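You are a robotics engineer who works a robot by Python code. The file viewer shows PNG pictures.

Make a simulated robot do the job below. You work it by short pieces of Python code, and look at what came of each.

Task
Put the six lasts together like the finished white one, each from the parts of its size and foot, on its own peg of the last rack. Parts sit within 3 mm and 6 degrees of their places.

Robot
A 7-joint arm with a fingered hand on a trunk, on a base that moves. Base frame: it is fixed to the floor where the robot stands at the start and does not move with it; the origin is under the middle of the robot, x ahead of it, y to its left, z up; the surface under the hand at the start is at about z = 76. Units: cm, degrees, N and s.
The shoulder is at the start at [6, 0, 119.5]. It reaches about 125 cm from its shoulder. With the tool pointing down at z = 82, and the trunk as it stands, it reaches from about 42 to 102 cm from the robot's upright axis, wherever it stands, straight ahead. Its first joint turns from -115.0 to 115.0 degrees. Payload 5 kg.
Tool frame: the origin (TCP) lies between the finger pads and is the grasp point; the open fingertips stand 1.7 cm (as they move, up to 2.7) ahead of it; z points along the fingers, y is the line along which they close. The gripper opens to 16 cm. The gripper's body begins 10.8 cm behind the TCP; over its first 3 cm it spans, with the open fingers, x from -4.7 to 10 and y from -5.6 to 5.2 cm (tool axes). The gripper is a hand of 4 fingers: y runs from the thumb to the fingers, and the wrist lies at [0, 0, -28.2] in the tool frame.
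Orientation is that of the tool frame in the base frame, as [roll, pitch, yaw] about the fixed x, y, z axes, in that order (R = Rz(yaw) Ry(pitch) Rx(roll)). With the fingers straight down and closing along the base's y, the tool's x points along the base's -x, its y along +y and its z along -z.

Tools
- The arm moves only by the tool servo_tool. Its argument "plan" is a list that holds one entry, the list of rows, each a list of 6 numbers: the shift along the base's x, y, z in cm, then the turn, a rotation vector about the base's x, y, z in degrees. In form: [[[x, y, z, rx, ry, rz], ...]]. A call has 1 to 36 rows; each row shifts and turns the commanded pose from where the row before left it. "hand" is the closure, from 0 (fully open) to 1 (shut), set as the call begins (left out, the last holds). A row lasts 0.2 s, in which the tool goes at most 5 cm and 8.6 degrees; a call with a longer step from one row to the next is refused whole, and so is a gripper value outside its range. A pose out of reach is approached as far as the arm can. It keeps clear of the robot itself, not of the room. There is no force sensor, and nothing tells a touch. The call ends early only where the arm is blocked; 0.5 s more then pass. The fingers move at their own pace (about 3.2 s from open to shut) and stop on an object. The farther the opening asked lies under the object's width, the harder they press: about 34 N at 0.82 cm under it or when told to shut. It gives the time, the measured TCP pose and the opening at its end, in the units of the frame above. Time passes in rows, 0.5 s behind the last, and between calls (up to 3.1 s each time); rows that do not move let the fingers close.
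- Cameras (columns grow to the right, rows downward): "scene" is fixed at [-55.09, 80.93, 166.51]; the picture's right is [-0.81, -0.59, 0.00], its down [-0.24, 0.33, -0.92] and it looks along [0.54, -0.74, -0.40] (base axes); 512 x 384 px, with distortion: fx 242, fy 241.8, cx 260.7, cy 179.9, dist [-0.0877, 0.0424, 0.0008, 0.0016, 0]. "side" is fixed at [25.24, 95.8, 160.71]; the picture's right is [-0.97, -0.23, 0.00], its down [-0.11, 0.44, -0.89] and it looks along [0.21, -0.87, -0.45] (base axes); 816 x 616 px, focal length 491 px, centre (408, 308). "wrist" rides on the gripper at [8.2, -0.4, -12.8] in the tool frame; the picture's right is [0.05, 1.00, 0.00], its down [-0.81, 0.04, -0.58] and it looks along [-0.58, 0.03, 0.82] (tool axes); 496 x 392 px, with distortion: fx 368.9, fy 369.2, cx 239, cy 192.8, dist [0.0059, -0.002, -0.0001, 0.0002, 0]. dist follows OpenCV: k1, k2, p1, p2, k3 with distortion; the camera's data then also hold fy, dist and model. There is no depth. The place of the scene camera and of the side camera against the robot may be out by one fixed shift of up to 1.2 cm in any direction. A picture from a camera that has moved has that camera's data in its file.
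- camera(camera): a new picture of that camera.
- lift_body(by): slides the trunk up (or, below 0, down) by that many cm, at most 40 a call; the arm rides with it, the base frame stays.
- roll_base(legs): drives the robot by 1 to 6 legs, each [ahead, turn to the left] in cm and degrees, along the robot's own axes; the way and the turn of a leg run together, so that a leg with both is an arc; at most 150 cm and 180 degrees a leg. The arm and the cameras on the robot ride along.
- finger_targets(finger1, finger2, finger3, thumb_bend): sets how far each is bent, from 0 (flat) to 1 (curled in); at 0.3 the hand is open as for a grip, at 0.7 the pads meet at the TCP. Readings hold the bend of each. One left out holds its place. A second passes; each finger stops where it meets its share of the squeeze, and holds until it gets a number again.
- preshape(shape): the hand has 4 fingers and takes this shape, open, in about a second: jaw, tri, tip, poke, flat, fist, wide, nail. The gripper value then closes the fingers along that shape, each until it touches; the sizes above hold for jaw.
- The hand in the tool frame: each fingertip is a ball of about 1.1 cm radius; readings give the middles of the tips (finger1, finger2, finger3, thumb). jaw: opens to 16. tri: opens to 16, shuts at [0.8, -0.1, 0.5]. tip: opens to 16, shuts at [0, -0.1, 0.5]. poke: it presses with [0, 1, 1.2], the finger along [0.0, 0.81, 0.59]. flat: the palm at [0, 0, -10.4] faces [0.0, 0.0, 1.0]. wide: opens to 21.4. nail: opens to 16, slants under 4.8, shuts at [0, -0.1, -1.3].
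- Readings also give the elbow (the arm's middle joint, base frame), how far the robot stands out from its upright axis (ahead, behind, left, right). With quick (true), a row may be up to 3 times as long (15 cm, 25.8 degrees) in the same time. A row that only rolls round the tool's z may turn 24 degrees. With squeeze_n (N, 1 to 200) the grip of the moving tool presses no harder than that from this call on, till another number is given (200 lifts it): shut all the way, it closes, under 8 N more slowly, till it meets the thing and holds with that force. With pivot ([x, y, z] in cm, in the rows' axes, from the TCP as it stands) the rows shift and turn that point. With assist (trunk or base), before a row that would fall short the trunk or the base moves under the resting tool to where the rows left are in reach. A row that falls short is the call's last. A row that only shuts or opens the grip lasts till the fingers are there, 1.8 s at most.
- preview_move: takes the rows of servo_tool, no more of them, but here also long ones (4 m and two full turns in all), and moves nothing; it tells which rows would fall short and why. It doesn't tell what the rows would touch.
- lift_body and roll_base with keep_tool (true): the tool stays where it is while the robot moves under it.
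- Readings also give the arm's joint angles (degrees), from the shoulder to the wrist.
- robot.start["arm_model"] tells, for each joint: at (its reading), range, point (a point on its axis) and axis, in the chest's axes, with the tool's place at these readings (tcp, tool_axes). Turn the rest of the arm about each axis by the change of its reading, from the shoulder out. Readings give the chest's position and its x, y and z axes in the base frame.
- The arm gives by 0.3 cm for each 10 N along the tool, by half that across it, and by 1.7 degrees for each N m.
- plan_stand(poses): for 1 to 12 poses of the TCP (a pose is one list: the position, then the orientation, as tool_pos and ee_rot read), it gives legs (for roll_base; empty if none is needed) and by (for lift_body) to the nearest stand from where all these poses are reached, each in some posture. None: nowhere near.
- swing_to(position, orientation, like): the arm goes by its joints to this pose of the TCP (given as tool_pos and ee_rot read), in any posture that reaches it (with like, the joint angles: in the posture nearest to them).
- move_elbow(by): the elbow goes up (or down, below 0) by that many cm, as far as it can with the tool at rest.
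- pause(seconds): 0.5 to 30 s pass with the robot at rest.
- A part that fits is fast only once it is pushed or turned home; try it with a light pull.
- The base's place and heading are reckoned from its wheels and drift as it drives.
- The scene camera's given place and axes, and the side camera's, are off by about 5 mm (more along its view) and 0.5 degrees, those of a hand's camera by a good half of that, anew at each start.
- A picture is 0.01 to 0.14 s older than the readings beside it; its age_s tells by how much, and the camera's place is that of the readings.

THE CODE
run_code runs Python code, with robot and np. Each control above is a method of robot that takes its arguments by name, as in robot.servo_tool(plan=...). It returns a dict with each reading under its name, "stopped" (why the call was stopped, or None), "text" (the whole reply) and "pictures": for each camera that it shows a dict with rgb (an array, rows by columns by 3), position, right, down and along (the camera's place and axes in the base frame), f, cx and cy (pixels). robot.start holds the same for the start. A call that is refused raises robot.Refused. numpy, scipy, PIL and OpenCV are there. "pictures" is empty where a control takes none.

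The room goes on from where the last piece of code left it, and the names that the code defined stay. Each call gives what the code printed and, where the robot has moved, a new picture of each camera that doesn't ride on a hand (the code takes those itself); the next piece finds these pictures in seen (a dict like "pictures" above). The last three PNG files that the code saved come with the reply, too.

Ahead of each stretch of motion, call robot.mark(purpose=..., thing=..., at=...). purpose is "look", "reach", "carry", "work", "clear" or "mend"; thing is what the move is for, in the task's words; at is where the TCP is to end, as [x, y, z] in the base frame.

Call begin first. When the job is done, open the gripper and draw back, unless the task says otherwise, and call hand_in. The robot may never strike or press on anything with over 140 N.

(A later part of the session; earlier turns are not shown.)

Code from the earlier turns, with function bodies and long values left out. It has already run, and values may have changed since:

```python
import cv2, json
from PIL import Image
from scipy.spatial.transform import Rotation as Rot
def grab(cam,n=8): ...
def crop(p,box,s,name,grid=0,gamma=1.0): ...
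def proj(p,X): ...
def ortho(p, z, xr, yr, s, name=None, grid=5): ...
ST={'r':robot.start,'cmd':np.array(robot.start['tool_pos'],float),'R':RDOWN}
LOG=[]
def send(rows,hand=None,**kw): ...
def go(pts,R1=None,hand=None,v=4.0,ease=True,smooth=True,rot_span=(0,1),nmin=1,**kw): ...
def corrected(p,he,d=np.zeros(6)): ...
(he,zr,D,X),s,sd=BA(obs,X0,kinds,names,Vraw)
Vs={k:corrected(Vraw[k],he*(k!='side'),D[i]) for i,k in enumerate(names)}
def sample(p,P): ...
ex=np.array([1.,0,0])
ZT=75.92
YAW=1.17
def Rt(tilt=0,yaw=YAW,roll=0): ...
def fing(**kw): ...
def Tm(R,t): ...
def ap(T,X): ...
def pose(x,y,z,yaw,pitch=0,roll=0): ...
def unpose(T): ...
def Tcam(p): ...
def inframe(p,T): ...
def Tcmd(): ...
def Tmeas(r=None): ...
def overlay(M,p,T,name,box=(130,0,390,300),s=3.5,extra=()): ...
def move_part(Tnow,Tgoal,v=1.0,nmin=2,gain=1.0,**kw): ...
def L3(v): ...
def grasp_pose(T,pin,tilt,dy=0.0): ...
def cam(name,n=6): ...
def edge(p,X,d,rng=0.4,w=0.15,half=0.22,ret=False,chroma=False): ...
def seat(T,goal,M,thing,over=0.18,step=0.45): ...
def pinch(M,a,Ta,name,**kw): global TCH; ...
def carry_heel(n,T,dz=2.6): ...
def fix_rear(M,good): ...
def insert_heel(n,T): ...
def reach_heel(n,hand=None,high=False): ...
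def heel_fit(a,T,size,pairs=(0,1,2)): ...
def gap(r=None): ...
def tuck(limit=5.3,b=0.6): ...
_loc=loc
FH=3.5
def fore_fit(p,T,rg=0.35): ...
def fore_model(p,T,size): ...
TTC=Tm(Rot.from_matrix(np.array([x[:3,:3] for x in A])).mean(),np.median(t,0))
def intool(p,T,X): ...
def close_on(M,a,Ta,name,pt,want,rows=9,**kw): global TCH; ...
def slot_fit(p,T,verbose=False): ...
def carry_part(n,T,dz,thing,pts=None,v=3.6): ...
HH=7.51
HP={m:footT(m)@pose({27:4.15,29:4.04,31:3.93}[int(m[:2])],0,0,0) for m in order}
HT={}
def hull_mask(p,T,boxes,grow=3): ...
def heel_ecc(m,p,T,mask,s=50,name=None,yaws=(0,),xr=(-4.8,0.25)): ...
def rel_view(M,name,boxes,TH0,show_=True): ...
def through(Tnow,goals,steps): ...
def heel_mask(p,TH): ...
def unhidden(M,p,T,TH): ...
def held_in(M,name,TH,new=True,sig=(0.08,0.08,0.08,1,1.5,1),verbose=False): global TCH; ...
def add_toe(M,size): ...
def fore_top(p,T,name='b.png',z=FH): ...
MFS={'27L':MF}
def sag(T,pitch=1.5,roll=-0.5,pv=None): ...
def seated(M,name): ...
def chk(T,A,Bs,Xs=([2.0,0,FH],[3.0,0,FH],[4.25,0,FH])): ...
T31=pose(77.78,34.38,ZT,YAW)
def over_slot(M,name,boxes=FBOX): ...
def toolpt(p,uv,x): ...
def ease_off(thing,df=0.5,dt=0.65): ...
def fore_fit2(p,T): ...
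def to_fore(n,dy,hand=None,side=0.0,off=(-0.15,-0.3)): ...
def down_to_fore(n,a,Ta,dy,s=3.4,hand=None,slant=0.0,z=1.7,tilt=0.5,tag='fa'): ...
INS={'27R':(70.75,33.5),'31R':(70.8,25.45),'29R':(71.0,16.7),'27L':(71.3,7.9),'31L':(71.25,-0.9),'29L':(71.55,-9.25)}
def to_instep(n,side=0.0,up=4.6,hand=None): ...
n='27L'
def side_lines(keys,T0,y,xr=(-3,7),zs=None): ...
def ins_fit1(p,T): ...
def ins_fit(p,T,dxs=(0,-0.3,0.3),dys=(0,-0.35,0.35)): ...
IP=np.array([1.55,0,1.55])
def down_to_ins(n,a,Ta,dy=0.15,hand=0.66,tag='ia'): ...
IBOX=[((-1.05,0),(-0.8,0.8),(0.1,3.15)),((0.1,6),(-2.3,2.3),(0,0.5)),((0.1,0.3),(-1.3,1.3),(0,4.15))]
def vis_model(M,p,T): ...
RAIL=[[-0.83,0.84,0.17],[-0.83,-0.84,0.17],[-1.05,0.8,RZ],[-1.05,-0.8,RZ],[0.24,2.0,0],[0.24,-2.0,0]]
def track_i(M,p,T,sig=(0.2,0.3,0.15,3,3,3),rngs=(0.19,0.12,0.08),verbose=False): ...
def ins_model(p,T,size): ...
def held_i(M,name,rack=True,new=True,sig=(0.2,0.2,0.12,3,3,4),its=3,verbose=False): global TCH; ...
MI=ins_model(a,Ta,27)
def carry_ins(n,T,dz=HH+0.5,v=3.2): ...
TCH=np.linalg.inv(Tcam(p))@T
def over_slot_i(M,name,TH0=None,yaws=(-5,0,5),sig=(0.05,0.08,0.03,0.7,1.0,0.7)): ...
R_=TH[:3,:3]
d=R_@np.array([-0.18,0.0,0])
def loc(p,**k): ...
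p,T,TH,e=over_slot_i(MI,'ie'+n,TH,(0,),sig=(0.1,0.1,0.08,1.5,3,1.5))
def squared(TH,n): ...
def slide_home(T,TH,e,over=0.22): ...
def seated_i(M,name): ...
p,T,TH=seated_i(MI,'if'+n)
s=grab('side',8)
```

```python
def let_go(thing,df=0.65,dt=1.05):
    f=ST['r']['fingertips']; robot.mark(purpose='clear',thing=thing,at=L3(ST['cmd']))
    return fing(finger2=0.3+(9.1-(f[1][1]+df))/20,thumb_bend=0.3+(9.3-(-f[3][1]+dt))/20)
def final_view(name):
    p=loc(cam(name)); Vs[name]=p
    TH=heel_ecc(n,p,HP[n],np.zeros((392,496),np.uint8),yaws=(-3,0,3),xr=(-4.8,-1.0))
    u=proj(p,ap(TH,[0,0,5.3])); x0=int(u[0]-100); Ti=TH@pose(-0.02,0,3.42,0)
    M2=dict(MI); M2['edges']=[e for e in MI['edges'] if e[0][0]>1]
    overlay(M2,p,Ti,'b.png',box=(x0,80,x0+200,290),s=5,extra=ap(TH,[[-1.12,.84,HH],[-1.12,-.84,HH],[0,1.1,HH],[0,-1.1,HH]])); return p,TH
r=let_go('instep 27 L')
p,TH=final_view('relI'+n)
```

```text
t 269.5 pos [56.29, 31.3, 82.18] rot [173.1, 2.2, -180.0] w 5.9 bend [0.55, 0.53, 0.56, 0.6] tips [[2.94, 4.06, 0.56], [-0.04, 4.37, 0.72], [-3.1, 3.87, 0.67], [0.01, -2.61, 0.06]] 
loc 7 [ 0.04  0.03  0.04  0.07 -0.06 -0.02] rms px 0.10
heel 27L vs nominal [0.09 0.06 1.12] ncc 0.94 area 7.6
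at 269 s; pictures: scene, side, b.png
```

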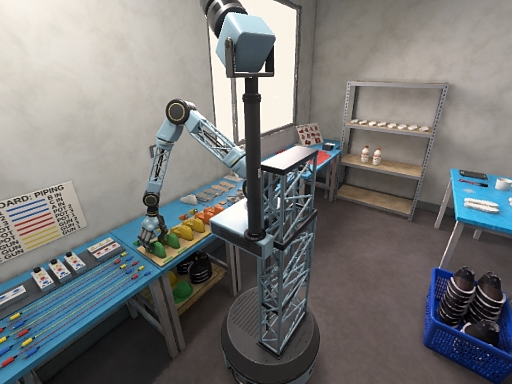

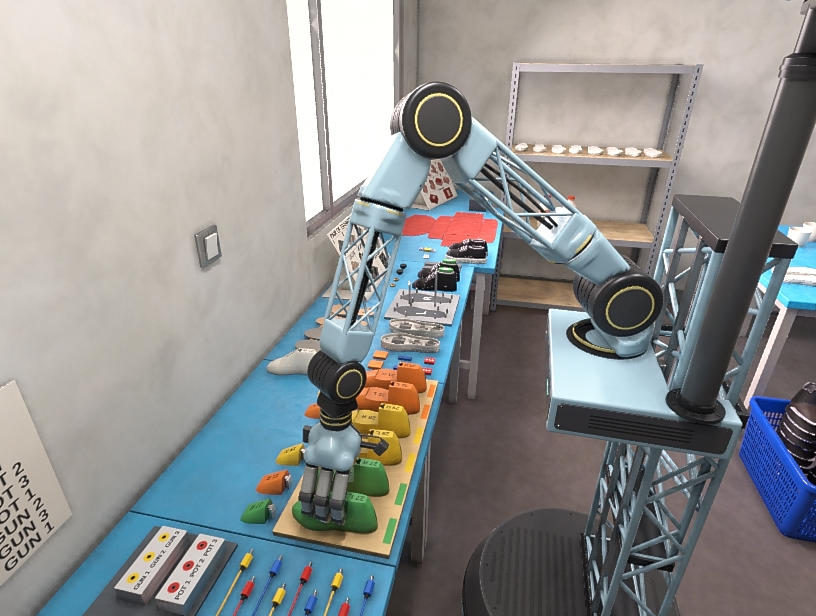

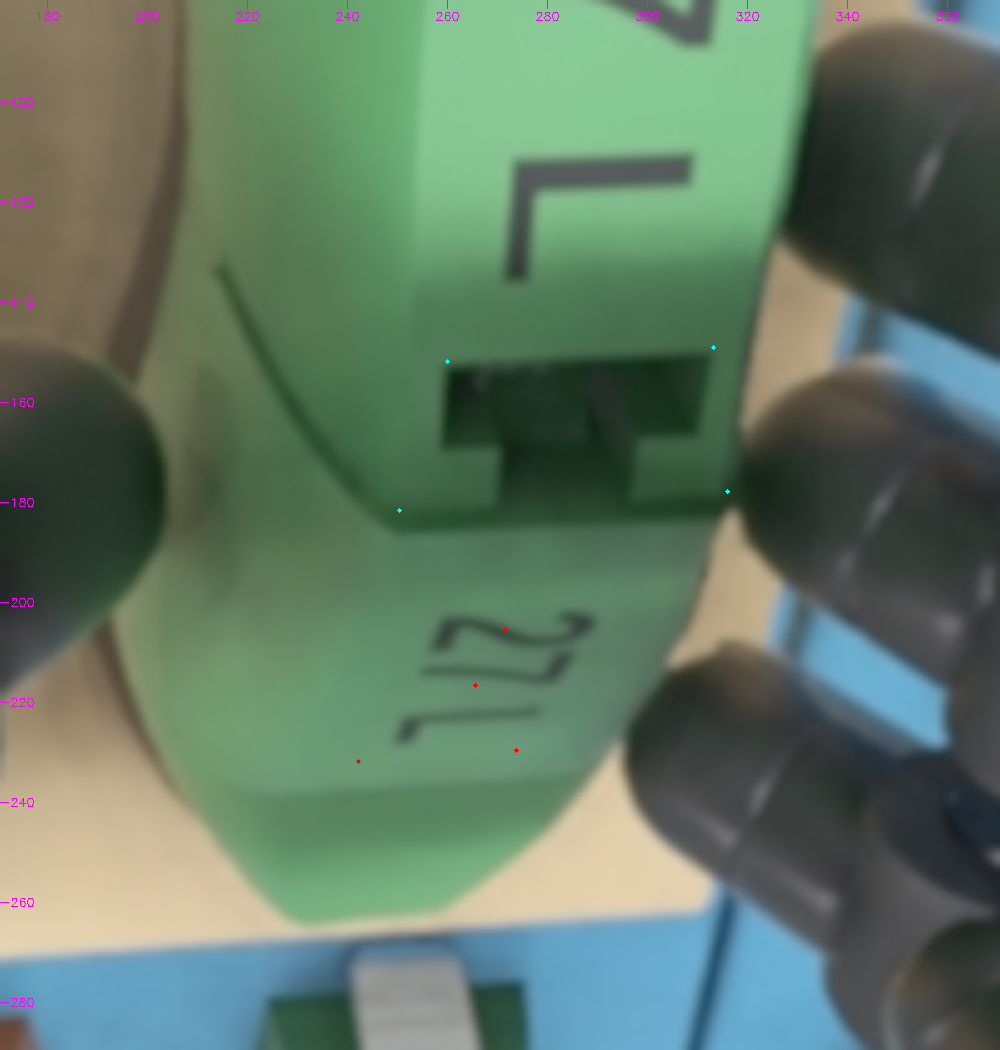

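```python
p0=Vs['relF27L']; p0=loc(p0); TH0=heel_ecc(n,p0,HP[n],np.zeros((392,496),np.uint8))
p1=Vs['relI27L']; p2=Vs['if27L']; TH2=heel_ecc(n,p2,HP[n],np.zeros((392,496),np.uint8),xr=(-4.8,-1.0))
ims=[]
for pp,TT in ((p0,TH0),(p2,TH2),(p1,TH)):
    q=inframe(pp,TT); print(q['position'])
    ims.append(ortho(q,3.7,(3,11),(-3.5,3.5),55,None,grid=1))
    print([edge(q,[5.8,y,3.7],ex,0.35,0.2,0.1)[0] for y in(-0.7,0,0.7)],[edge(q,[9.2,y,2.0],ex,0.8,0.2,0.1)[0] for y in(-1.0,-0.5)])
Image.fromarray(np.hstack(ims)).save('a.png')
s=grab('side',8); crop(s,(270,460,400,550),8,'b.png');
```

```text
loc 10 [-0.   -0.    0.01  0.03  0.01 -0.01] rms px 0.07
heel 27L vs nominal [ 0.03 -0.02 -0.18] ncc 0.93 area 6.6
heel 27L vs nominal [0.04 0.03 1.06] ncc 0.94 area 7.6
[-5.51 -0.44 14.9 ]
[np.float64(5.90923780660828), np.float64(5.917256749507853), np.float64(5.909667727970305)] [np.float64(9.424215567469702), np.float64(9.458816118806817)]
[-7.13 -2.88 17.65]
[np.float64(6.191378407323299), np.float64(5.450777566637921), np.float64(5.466778759938088)] [np.float64(9.150046930134936), np.float64(9.140613256452141)]
[-7.08 -2.72 17.08]
[np.float64(6.199959422980267), np.float64(5.530159011628197), np.float64(5.5295530209256345)] [np.float64(9.270125898150804), np.float64(9.072405719090225)]
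at 269 s; pictures: a.png, b.png
```

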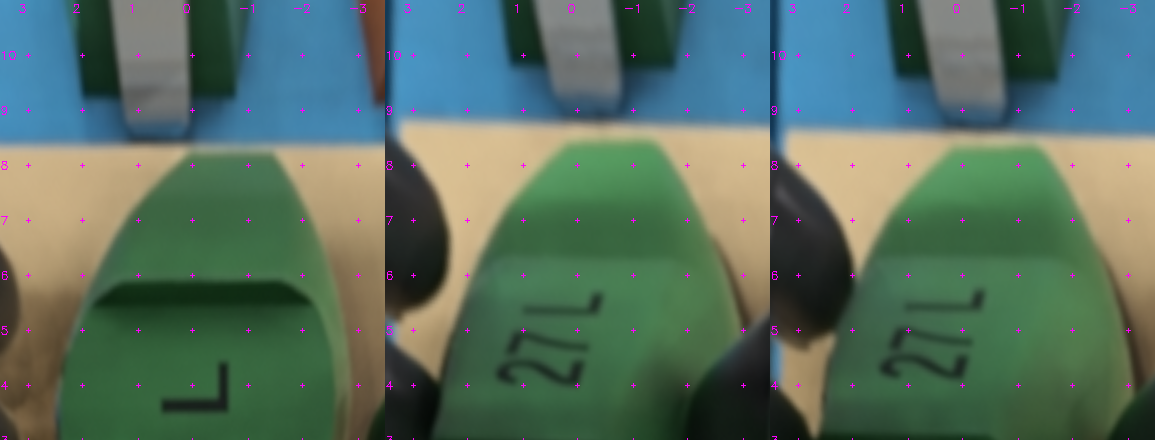

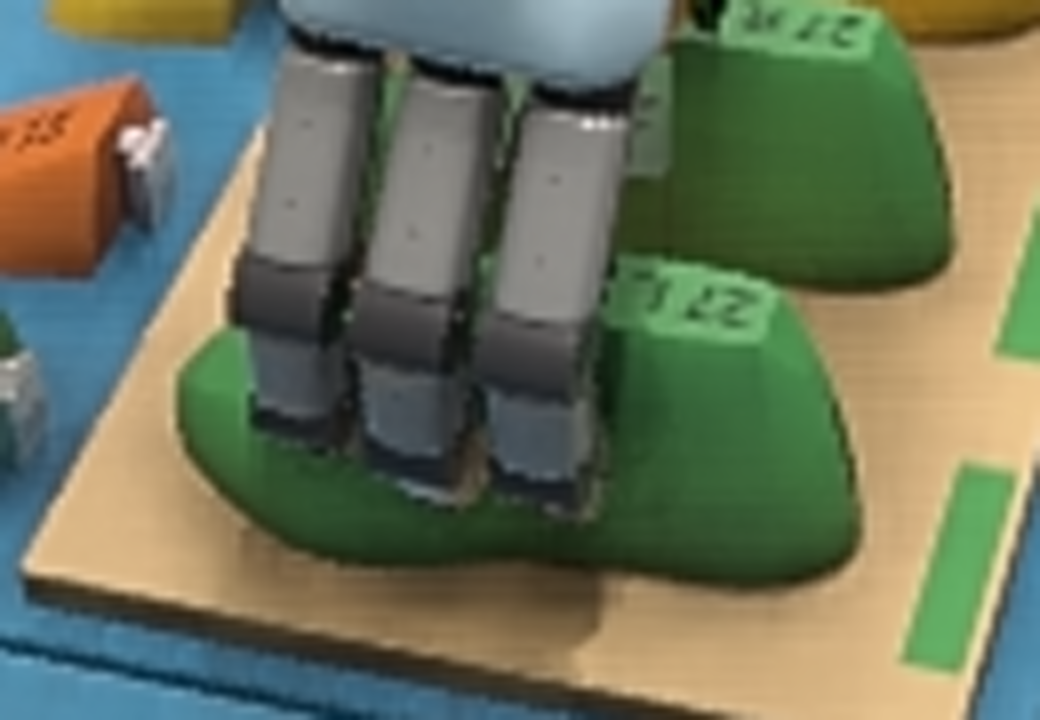

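```python
def tips_in(F,p=None):
    Tt=Tmeas() if p is None else Tcam(p)@np.linalg.inv(TTC)
    return ap(np.linalg.inv(F)@Tt,np.array(ST['r']['fingertips']))
print(tips_in(HP[n],p1)); print(unpose(np.linalg.inv(HP[n])@Tcmd()))
ims=[]
for k in ('relF27L','ic27L','relI27L'):
    pp=p0 if k=='relF27L' else Vs[k]; q=inframe(pp,HP[n]); ims.append(ortho(q,1.6,(2,11),(-4.5,4.5),44,None,grid=1))
Image.fromarray(np.hstack(ims)).save('a.png')
```

```text
[[-1.16  3.21  4.61]
 [ 1.83  3.48  4.6 ]
 [ 4.87  2.92  4.71]
 [ 1.65 -3.53  4.41]]
[  1.49  -1.01   4.99 178.52   1.93 173.2 ]
at 269 s; pictures: a.png
```

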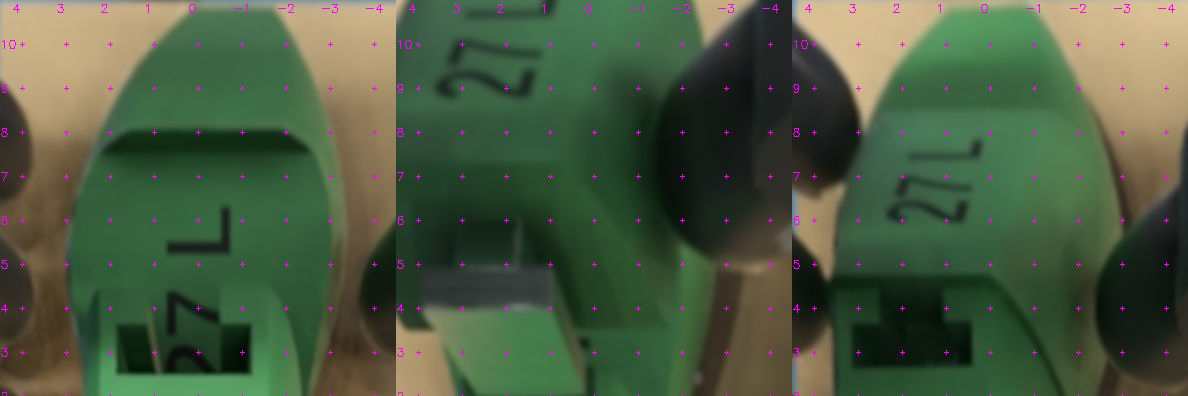

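```python
Tt=Tcam(p1)@np.linalg.inv(TTC); bias=Tt[:3,3]-ST['cmd']; bias[2]=-0.08; print(bias)
R=Rt(0.5,YAW); g1=ap(HP[n],[1.25,0.12,4.9])-bias; g2=ap(HP[n],[1.25,0.12,3.75])-bias; g3=ap(HP[n],[1.25,-0.6,3.75])-bias
robot.mark(purpose='mend',thing='forepart 27 L',at=L3(g3))
rv=(R*ST['R'].inv()).as_rotvec(degrees=True); d1=g1-ST['cmd']; print(d1,rv)
rows=[[0]*6,[0]*6]+[list(np.r_[d1,rv]/3)]*3+[list(np.r_[(g2-g1)/2,0,0,0])]*2+[list(np.r_[(g3-g2)/4,0,0,0])]*4
r=send(rows,hand=0.6); print(r['fingertips'])
p,TH=final_view('mendI'+n); print(tips_in(HP[n],p))
Image.fromarray(np.hstack([ortho(inframe(pp,HP[n]),z,(2,11),(-4.5,4.5),44,None,grid=1) for pp,z in ((p0,2.3),(p,2.3),(p,3.7))])).save('a.png')
```

```text
[ 0.21  0.07 -0.08]
[-0.47  1.06 -0.01] [-6.81  1.37  1.33]
t 272.6 pos [55.87, 31.49, 81.28] err [ 0.08 -0.03  0.07] rerr [0.1  0.1  0.13] w 6.29 bend [0.54, 0.54, 0.54, 0.55]  
[[2.99, 4.22, 0.65], [0.03, 4.32, 0.7], [-2.97, 4.34, 0.6], [0.0, -4.39, 0.51]]
loc 6 [ 0.02 -0.    0.02  0.04 -0.02 -0.03] rms px 0.11
heel 27L vs nominal [ 0.09 -0.06  0.32] ncc 0.95 area 7.6
[[-1.72  3.47  3.07]
 [ 1.24  3.57  3.04]
 [ 4.24  3.59  3.16]
 [ 1.26 -5.14  3.22]]
at 273 s; pictures: scene, side, b.png, a.png
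```

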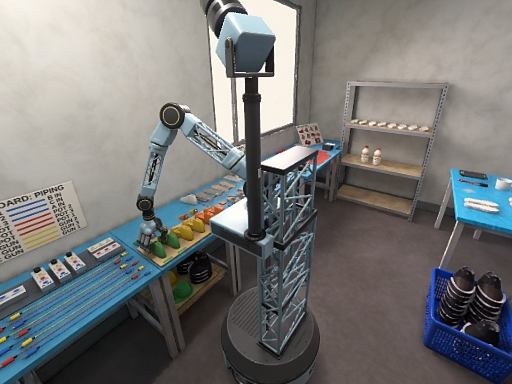

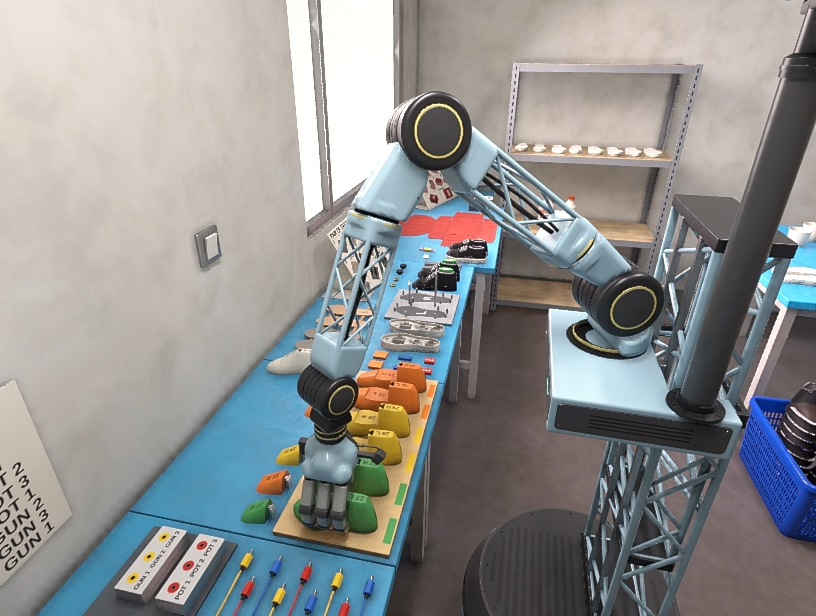

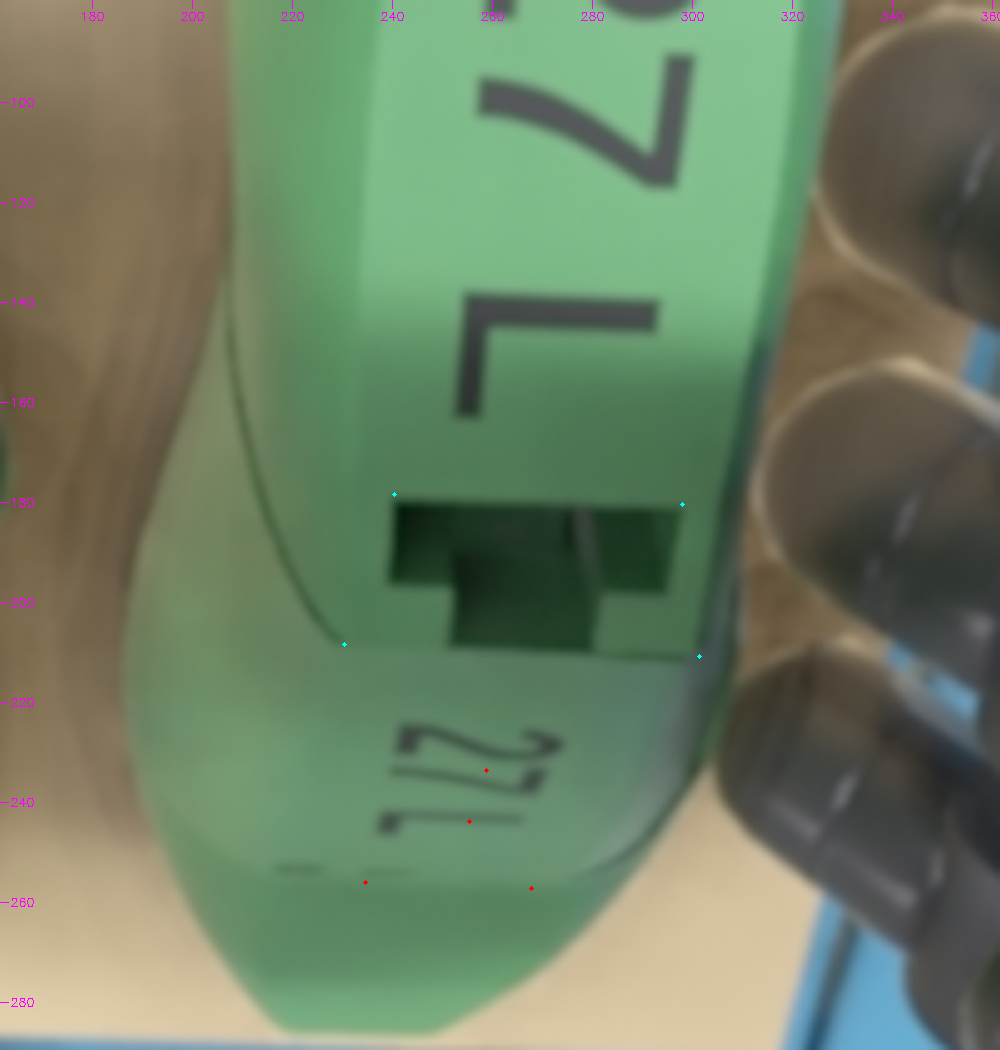

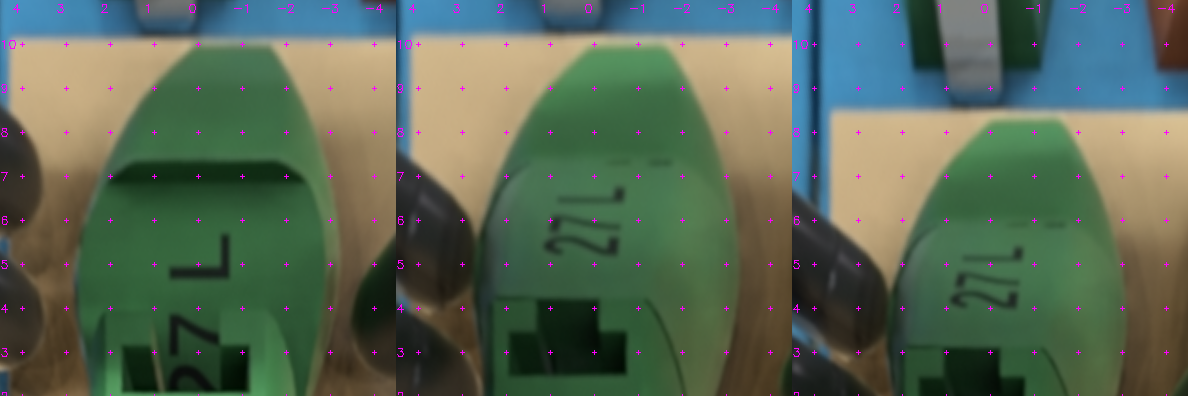

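```python
MIS={'27L':MI}
def to_instep(n,side=0.0,up=4.0,hand=None):
    T0=pose(INS[n][0]-0.4,INS[n][1]+0.1,ZT,YAW); g,R=grasp_pose(T0,IP,0.5,0.15); c=ST['cmd'].copy(); pre=g+[-0.15,0,4.4]
    robot.mark(purpose='reach',thing='instep '+n[:2]+' '+n[2],at=L3(g))
    u=(pre-c)*[1,1,0]; u/=np.linalg.norm(u); top=87.6 if abs(u[1])>0.3 else 86.5
    r=go([c+[0.05,side,0.7],c+[0.4,side,min(up,top-1.2-c[2])],np.r_[c[0]+4.5,c[1]+side+1.0*u[1],top],np.r_[(pre-3*u)[:2],85.3],pre+[0,0,0.8],pre],R,hand=hand,v=3.6,rot_span=(0.3,0.85))
    a=cam('ip'+n); print(r['fingertips']); Ta=ins_fit(a,T0); print(intool(a,Ta,IP)); return a,Ta
n='27R'
a,Ta=to_instep(n,side=0.35)
overlay(dict(edges=[],patches=[]),a,Ta,'a.png',box=(0,0,496,392),s=2.5,extra=ap(Ta,RAIL))
sc=corrected(grab('side',8),np.zeros(3),D[-1]); crop(sc,(280,350,450,550),6,'b.png');
```

```text
t 274.8 pos [71.92, 33.72, 82.33] err [ 0.18 -0.06 -0.14] rerr [0.09 0.3  0.03] w 6.26 bend [0.54, 0.54, 0.54, 0.55]  
[[2.99, 4.22, 0.65], [0.03, 4.32, 0.7], [-3.03, 4.26, 0.56], [0.0, -4.39, 0.51]]
instep [70.34 33.39 75.92  1.11  0.    0.  ] rail width 1.596 bottom edge 0.24 5
[ 0.06 -0.16  4.84]
at 275 s; pictures: scene, side, a.png, b.png
```

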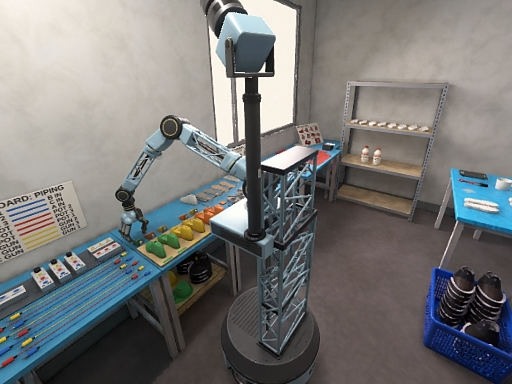

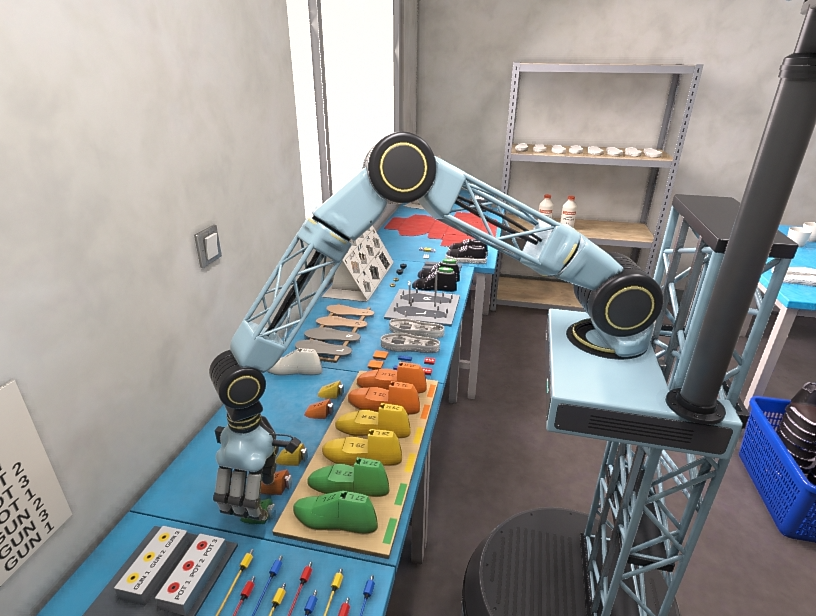

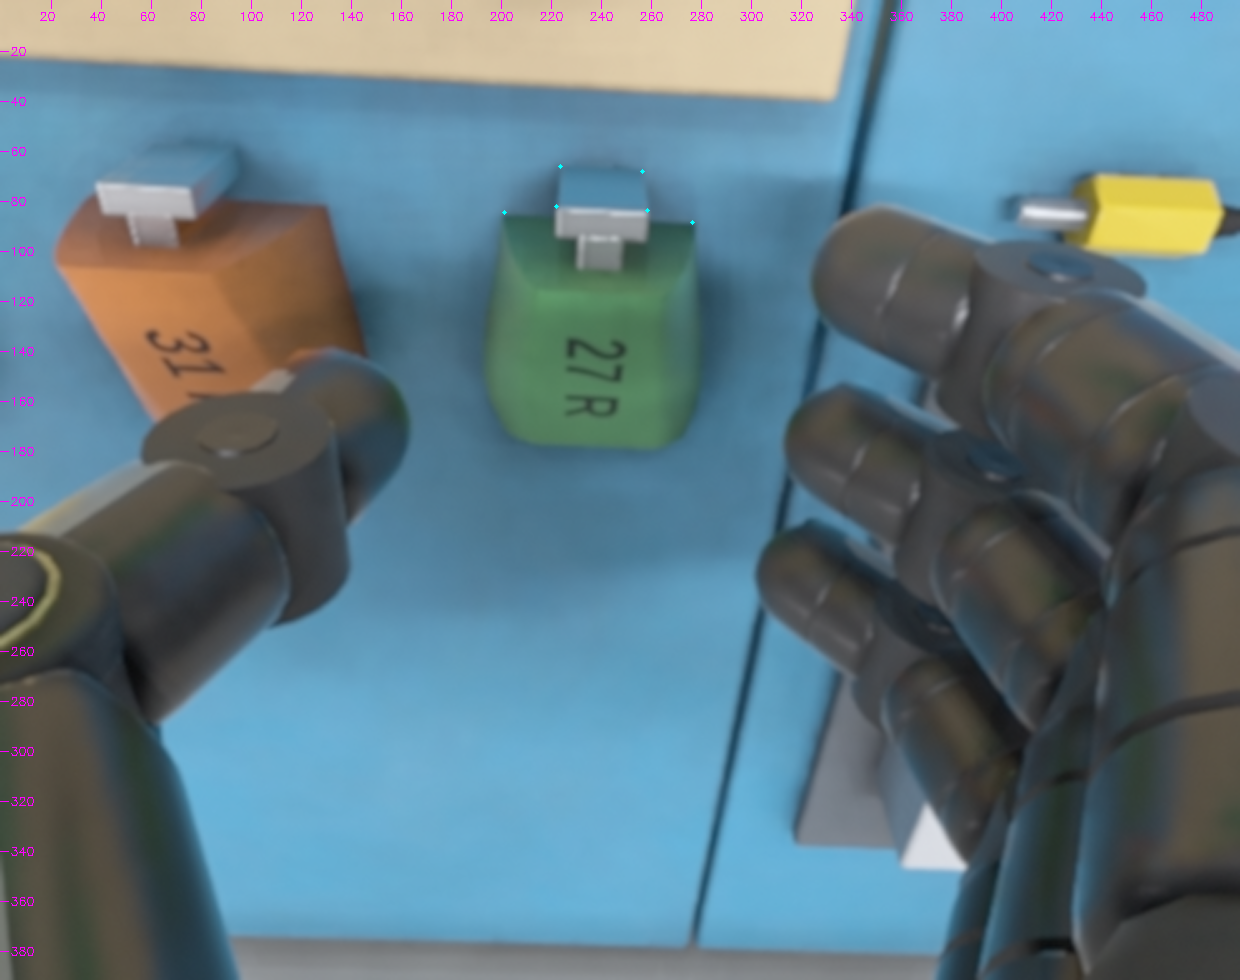

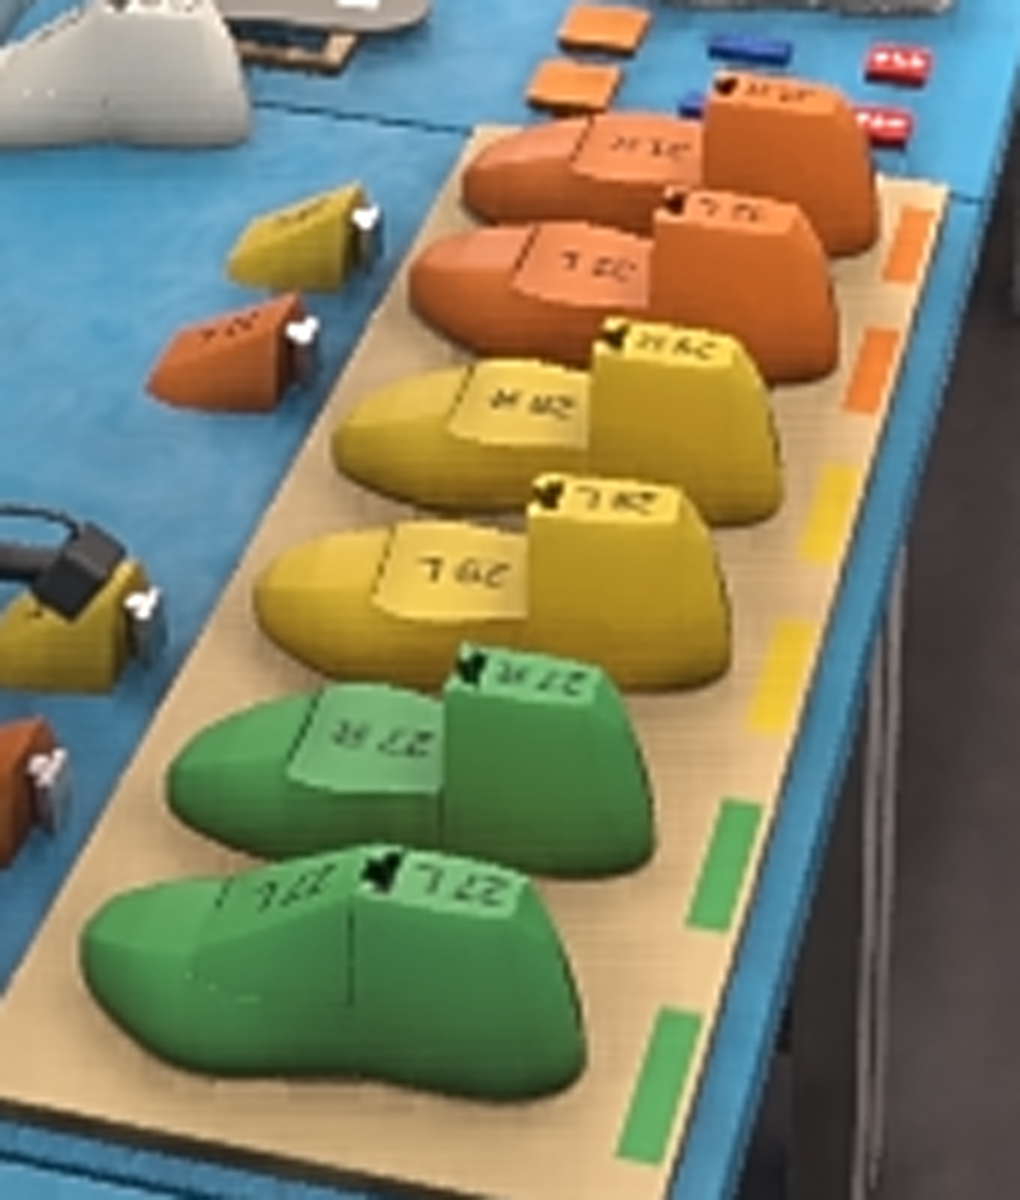

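```python
MFS['31L']=fore_model(Vs['fa31L'],fore_fit2(Vs['fa31L'],T31)[0],31)
def side_match(sc,ref,F,z,xr,yr,blur=0.16,s=40):
    xs=np.arange(xr[0]-0.6,xr[1]+0.6,1/s); ys=np.arange(yr[0]-0.6,yr[1]+0.6,1/s); Y,X=np.meshgrid(ys,xs); P=np.stack([X,Y,0*X+z],-1); m=int(0.6*s)
    g=lambda I:np.sqrt(np.clip(I.sum(-1),0,None)).astype(np.float32)
    A=cv2.GaussianBlur(g(sample(ref,P)),(0,0),blur*s*1.2,sigmaY=blur*s*0.9); A=(A-cv2.GaussianBlur(A,(0,0),0.5*s))[m:-m,m:-m]
    def sc_(x):
        B=g(sample(inframe(sc,F@pose(x[0],x[1],0,0)),P)); B=(B-cv2.GaussianBlur(B,(0,0),0.5*s))[m:-m,m:-m]
        a_=A-A.mean(); b_=B-B.mean(); return -(a_*b_).sum()/np.linalg.norm(a_)/np.linalg.norm(b_)
    from scipy.optimize import minimize
    x0=min([(dx,dy) for dx in(-0.3,0,0.3) for dy in(-0.5,-0.25,0,0.25,0.5)],key=sc_)
    r=minimize(sc_,x0,method='Nelder-Mead',options=dict(xatol=0.005,fatol=1e-4,initial_simplex=np.array(x0)+np.array([[0,0],[0.1,0],[0,0.1]]))); return np.r_[r.x,-r.fun]
sc=corrected(grab('side',24),np.zeros(3),D[-1])
for m in ['27L','27R','29L','29R','31L','31R']:
    print(m,'heel',side_match(sc,HT[m]['ref'],HP[m],HH,(-4.6,-1.4),(-0.75,0.75)),'fore',side_match(sc,MFS[m]['ref'],HP[m],FH,(1.0,5.0),(-0.9,0.9)) if m!='27L' else '')
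```

```text
27L heel [0.01 0.01 0.68] fore 
27R heel [0.05 0.05 0.67] fore [0.19 0.29 0.85]
29L heel [-0.01  0.09  0.77] fore [-0.05  0.89  0.77]
29R heel [0.01 0.06 0.85] fore [0.14 0.14 0.81]
31L heel [-0.   -0.    0.84] fore [ 0.05 -0.05  0.8 ]
31R heel [-0.07 -0.03  0.81] fore [-0.07 -0.09  0.85]
at 275 s; pictures: none, as the robot has not moved
```

```python
def grip_ins(n,a,Ta,sq=26,dy=0.15,hand=0.66):
    global TCH,MI
    a,Ta=down_to_ins(n,a,Ta,dy=dy,hand=hand)
    MI=ins_model(a,Ta,int(n[:2])); MIS[n]=MI; overlay(MI,a,Ta,'a.png',box=(130,60,360,290),s=4,extra=ap(Ta,RAIL))
    e=intool(a,Ta,IP); assert abs(e[0])<0.3 and abs(e[1]+dy)<0.35,e
    r=send([[0]*6]*10,hand=1.0,squeeze_n=sq); print(r['fingertips'])
    TCH=np.linalg.inv(Tcam(a))@Ta
    p,T=held_i(MI,'ib'+n,rack=False,sig=(0.15,0.2,0.08,2,2,3))
    r=fing(finger1=0.535,finger3=0.545)
    dyy=r['fingertips'][1][1]-LOG[-1][2]['fingertips'][1][1]
    TCH=TCH@Tm(np.eye(3),IP+[0,dyy,0])@pose(0,0,0,0,0,-5*dyy)@Tm(np.eye(3),-IP)
    p,T=held_i(MI,'ib2'+n,rack=False,sig=(0.15,0.2,0.08,2,2,3))
    overlay(MI,p,T,'b.png',box=(160,70,360,260),s=5,extra=ap(T,RAIL))
    return a,Ta,p,T
a,Ta,p,T=grip_ins(n,a,Ta)
```

```text
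[-0.03 -0.05 -4.4 ]
t 276.5 pos [71.88, 33.62, 77.9] err [ 0.17 -0.11 -0.17] rerr [-0.    0.1  -0.01] w 5.47 bend [0.56, 0.56, 0.56, 0.56]  
[[3.02, 3.77, 0.66], [0.08, 3.76, 0.5], [-2.99, 3.85, 0.62], [-0.06, -4.03, 0.4]]
instep [70.04 33.41 75.92 -5.68  0.    0.  ] rail width 1.561 bottom edge 0.08 8
in tool [ 0.45 -0.4   0.5 ]
Traceback (most recent call last):
  File "code158", line 15, in <module>
    a,Ta,p,T=grip_ins(n,a,Ta)
             ~~~~~~~~^^^^^^^^
  File "code158", line 5, in grip_ins
    e=intool(a,Ta,IP); assert abs(e[0])<0.3 and abs(e[1]+dy)<0.35,e
                              ^^^^^^^^^^^^^^^^^^^^^^^^^^^^^^^^^^^
AssertionError: [ 0.45 -0.4   0.5 ]
at 276 s; pictures: scene, side, a.png
```

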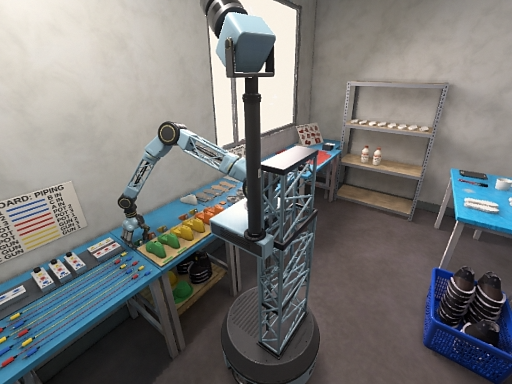

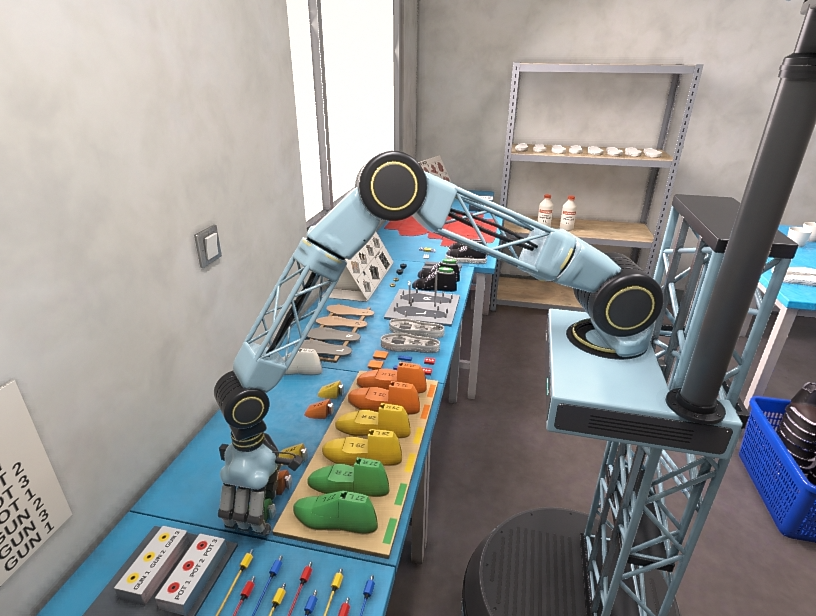

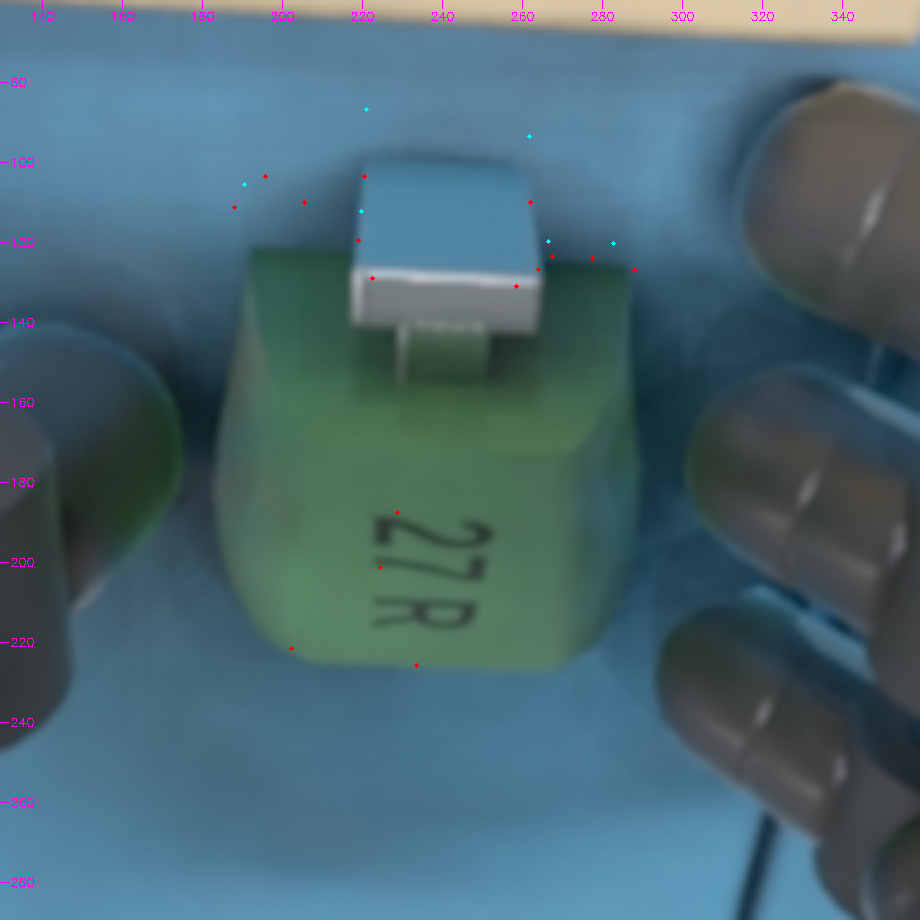

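```python
def ins_fit(p,T,dxs=(0,-0.3,0.3),dys=(0,-0.35,0.35)):
    C=[ins_fit1(p,T@pose(dx,dy,0,0)) for dx in dxs for dy in dys]
    C2=[c for c in C if abs(c[1]-1.6)<0.07 and 0.13<c[2]<0.36 and abs(unpose(np.linalg.inv(T)@c[0])[3])<2.5]
    assert C2,'no fit'
    X=np.array([unpose(c[0])[:2] for c in C2]); med=np.median(X,0); b=C2[np.argmin(np.linalg.norm(X-med,axis=1))]
    print('instep',unpose(b[0]),'rail width %.3f bottom edge %.2f'%b[1:3],len(C2)); return b[0]
def pinch_ins(n,a,Ta,sq=26,dy=0.15):
    global TCH,MI
    MI=ins_model(a,Ta,int(n[:2])); MIS[n]=MI; overlay(MI,a,Ta,'a.png',box=(130,60,360,290),s=4,extra=ap(Ta,RAIL))
    e=intool(a,Ta,IP); print(e); assert abs(e[0])<0.3 and abs(e[1]+dy)<0.35,e
    r=send([[0]*6]*10,hand=1.0,squeeze_n=sq); print(r['fingertips'])
    TCH=np.linalg.inv(Tcam(a))@Ta
    p,T=held_i(MI,'ib'+n,rack=False,sig=(0.15,0.2,0.08,2,2,3))
    r=fing(finger1=0.535,finger3=0.545)
    dyy=r['fingertips'][1][1]-LOG[-1][2]['fingertips'][1][1]
    TCH=TCH@Tm(np.eye(3),IP+[0,dyy,0])@pose(0,0,0,0,0,-5*dyy)@Tm(np.eye(3),-IP)
    p,T=held_i(MI,'ib2'+n,rack=False,sig=(0.15,0.2,0.08,2,2,3))
    overlay(MI,p,T,'b.png',box=(160,70,360,260),s=5,extra=ap(T,RAIL))
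    return p,T
a=Vs['ia27R']; Ta=ins_fit(a,pose(70.36,33.39,ZT,1.11))
p,T=pinch_ins(n,a,Ta)
```

```text
instep [70.46 33.49 75.92  1.    0.    0.  ] rail width 1.607 bottom edge 0.24 4
[ 0.01 -0.15  0.5 ]
t 279.2 pos [71.91, 33.68, 77.79] err [ 0.2  -0.05 -0.28] rerr [ 0.1   0.   -0.01] w 3.15 bend [0.68, 0.61, 0.62, 0.61]  
[[3.03, 1.55, 0.57], [-0.09, 2.91, 0.58], [-2.97, 2.61, 0.68], [0.0, -2.96, 0.42]]
part [70.31 33.47 75.88  2.08  0.36 -1.08] in-hand change [-0.05  0.02  0.02] [ 1.14  0.48 -1.14] (2, 0.37)
t 280.2 pos [71.9, 33.69, 77.84] rot [179.8, 0.4, -178.8] w 5.17 bend [0.58, 0.58, 0.54, 0.63] tips [[2.97, 3.45, 0.52], [0.0, 3.49, 0.73], [-3.03, 4.34, 0.64], [0.0, -2.46, 0.26]] 
part [70.33 34.09 75.94  2.47 -0.62 -4.43] in-hand change [-0.01  0.1   0.09] [ 0.27 -1.11 -0.56] (2, 0.21)
at 280 s; pictures: scene, side, a.png, b.png
```

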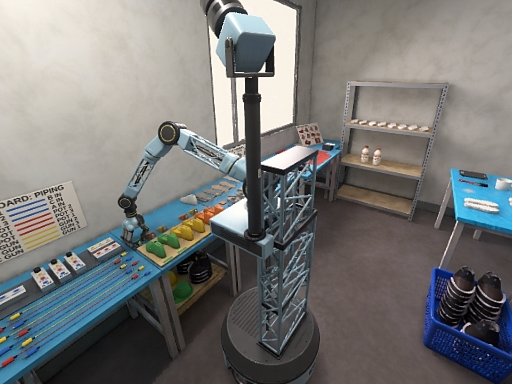

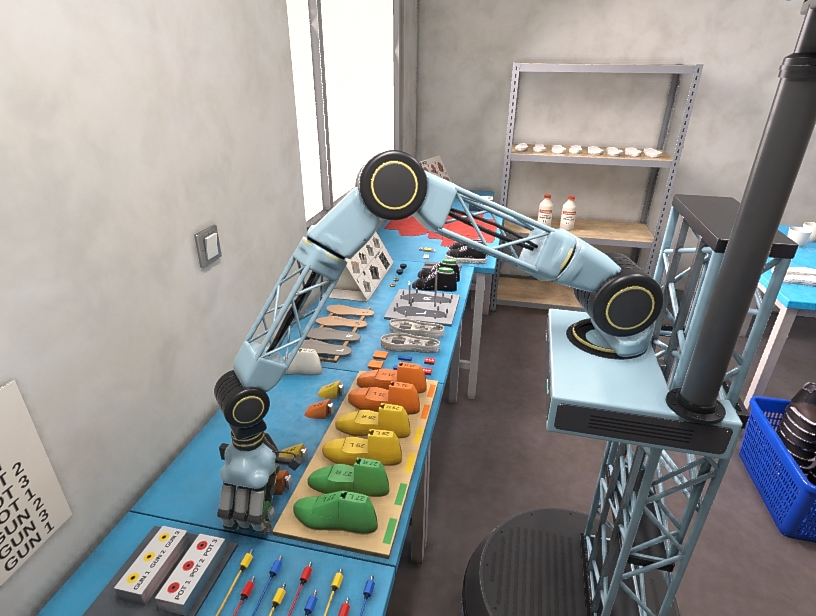

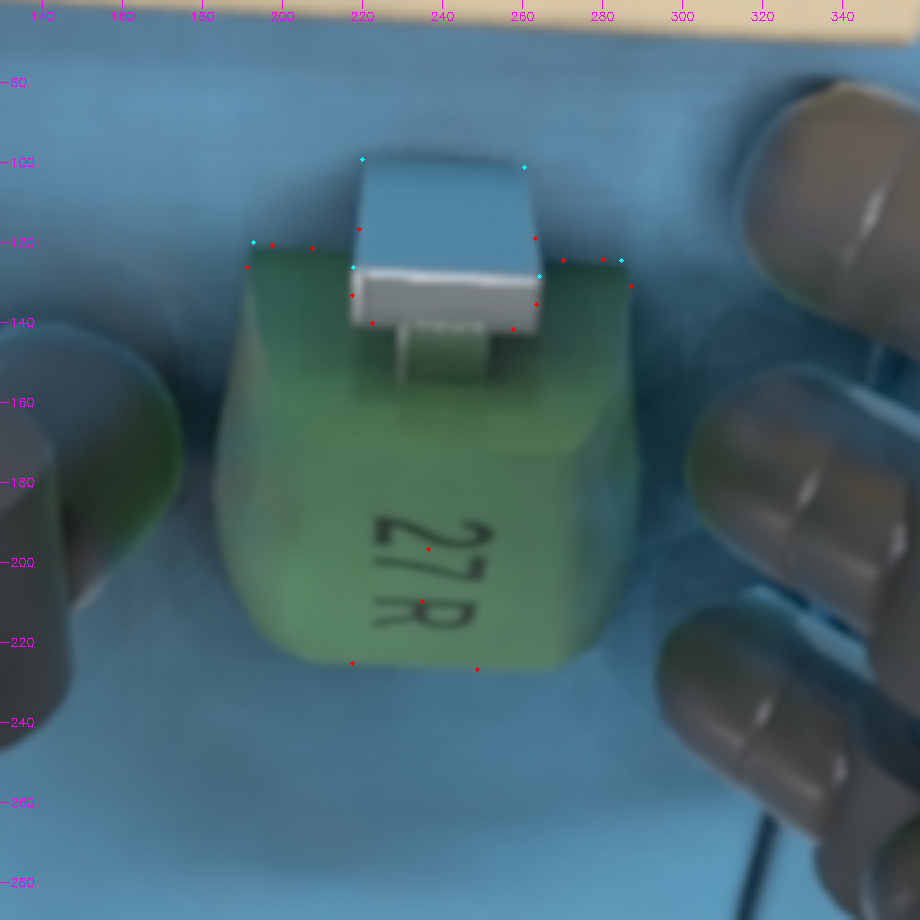

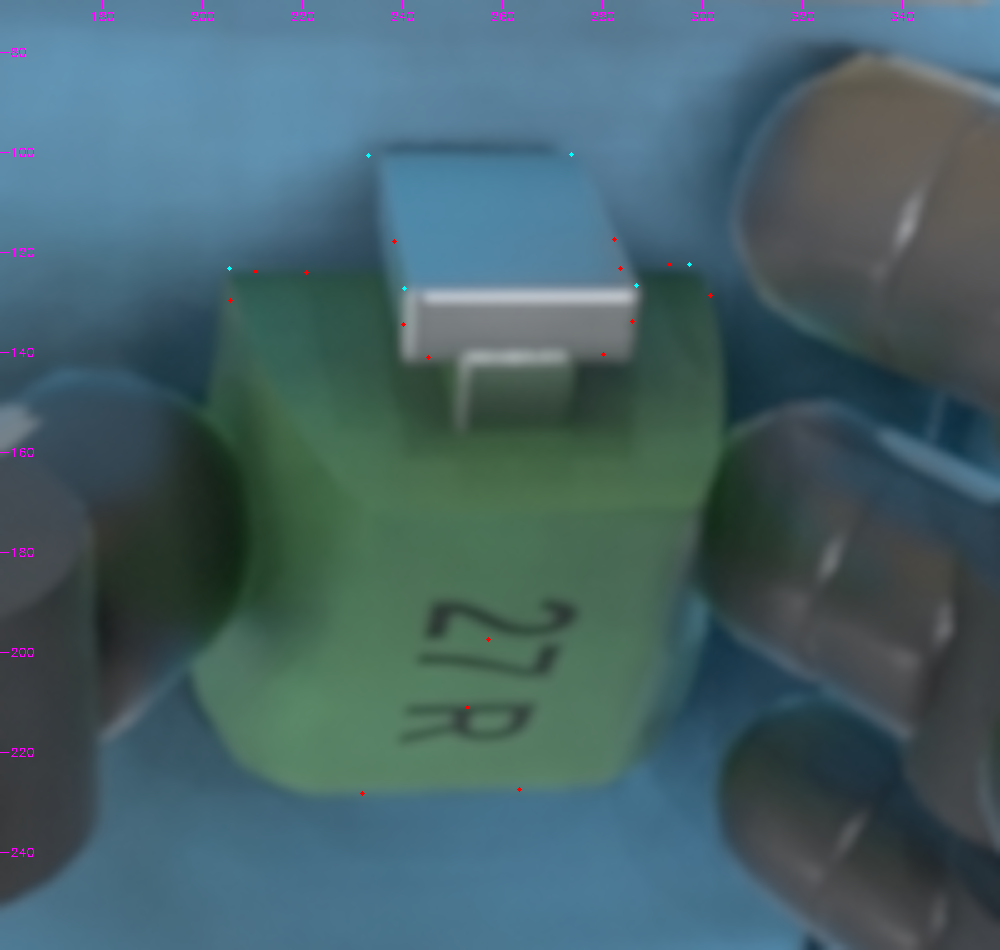

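```python
def lift_carry(n,yaw=0.0,dy=0.0):
    robot.mark(purpose='carry',thing='instep '+n[:2]+' '+n[2],at=L3(ap(HP[n],[1.5,0,5.3])))
    r=send([[0,0,0.4,0,0,0],[0,0,0.9,0,0,0],[0,0,1.0,0,0,0],[0,0,0.5,0,0,0]]); print(r['fingertips'])
    old=TCH.copy(); p,T=held_i(MI,'ib3'+n,rack=False,sig=(0.08,0.1,0.04,1.2,1.5,1.2),its=2); dd=unpose(np.linalg.inv(old)@TCH)
    assert MI['fit'][0]==2 and abs(dd[4])<2.5 and abs(dd[5])<2.5,dd
    f=tips_in(T,p); print('tips on the part',f[[0,2]])
    if f[0][1]<3.2+0.08*(int(n[:2])-27): fing(finger1=0.535); p,T=held_i(MI,'ib4'+n,rack=False,sig=(0.05,0.05,0.03,.7,1,.7),its=1)
    G=HP[n]@pose(0.08,dy,HH+0.4,yaw)@np.linalg.inv(T)@Tcmd(); c=ST['cmd'].copy(); g=G[:3,3]
    u=(g-c)*[1,1,0]; u/=np.linalg.norm(u)
    r=go([np.array([c[0],c[1],max(c[2]+1.5,83.8)]),np.r_[(c+4*u)[:2],g[2]-0.3],g+[4.0,0,1.3]-u*1.0,g+[0.3,0,0.7],g],Rot.from_matrix(G[:3,:3]),v=3.2,rot_span=(0.15,0.8)); print(r['fingertips'])
    return over_slot_i(MI,'ic'+n)
p,T,TH,e=lift_carry(n)
```

```text
t 281.4 pos [71.88, 33.73, 80.78] err [ 0.17 -0.   -0.09] rerr [-0.    0.1   0.09] w 5.31 bend [0.57, 0.58, 0.54, 0.63]  
[[3.0, 3.72, 0.67], [0.0, 3.49, 0.73], [-3.03, 4.34, 0.64], [0.0, -2.46, 0.26]]
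part [70.44 34.1  78.76  2.3   0.06 -4.67] in-hand change [ 0.    0.02 -0.02] [-0.13  0.69 -0.09] (2, 0.38)
tips on the part [[-1.31  3.21  1.56]
 [ 4.73  3.7   1.67]]
t 284.1 pos [56.21, 22.01, 87.29] err [-0.01 -0.06 -0.07] rerr [0.13 0.26 0.06] w 5.31 bend [0.57, 0.58, 0.54, 0.63]  
[[3.0, 3.72, 0.67], [0.0, 3.49, 0.73], [-3.03, 4.34, 0.64], [0.0, -2.46, 0.26]]
loc: few 3
part [54.58 22.6  85.26  1.3   0.27  0.36] in-hand change [0.01 0.02 0.01] [0.13 0.11 0.41] (2, 1.0)
heel 27R vs nominal [0.1  0.24 1.37] ncc 0.96 area 7.0
rel [-0.4  -0.25  7.88 -1.24  0.27  0.36] rail foot [-1.18 -0.24  8.08]
at 284 s; pictures: scene, side, b.png
```

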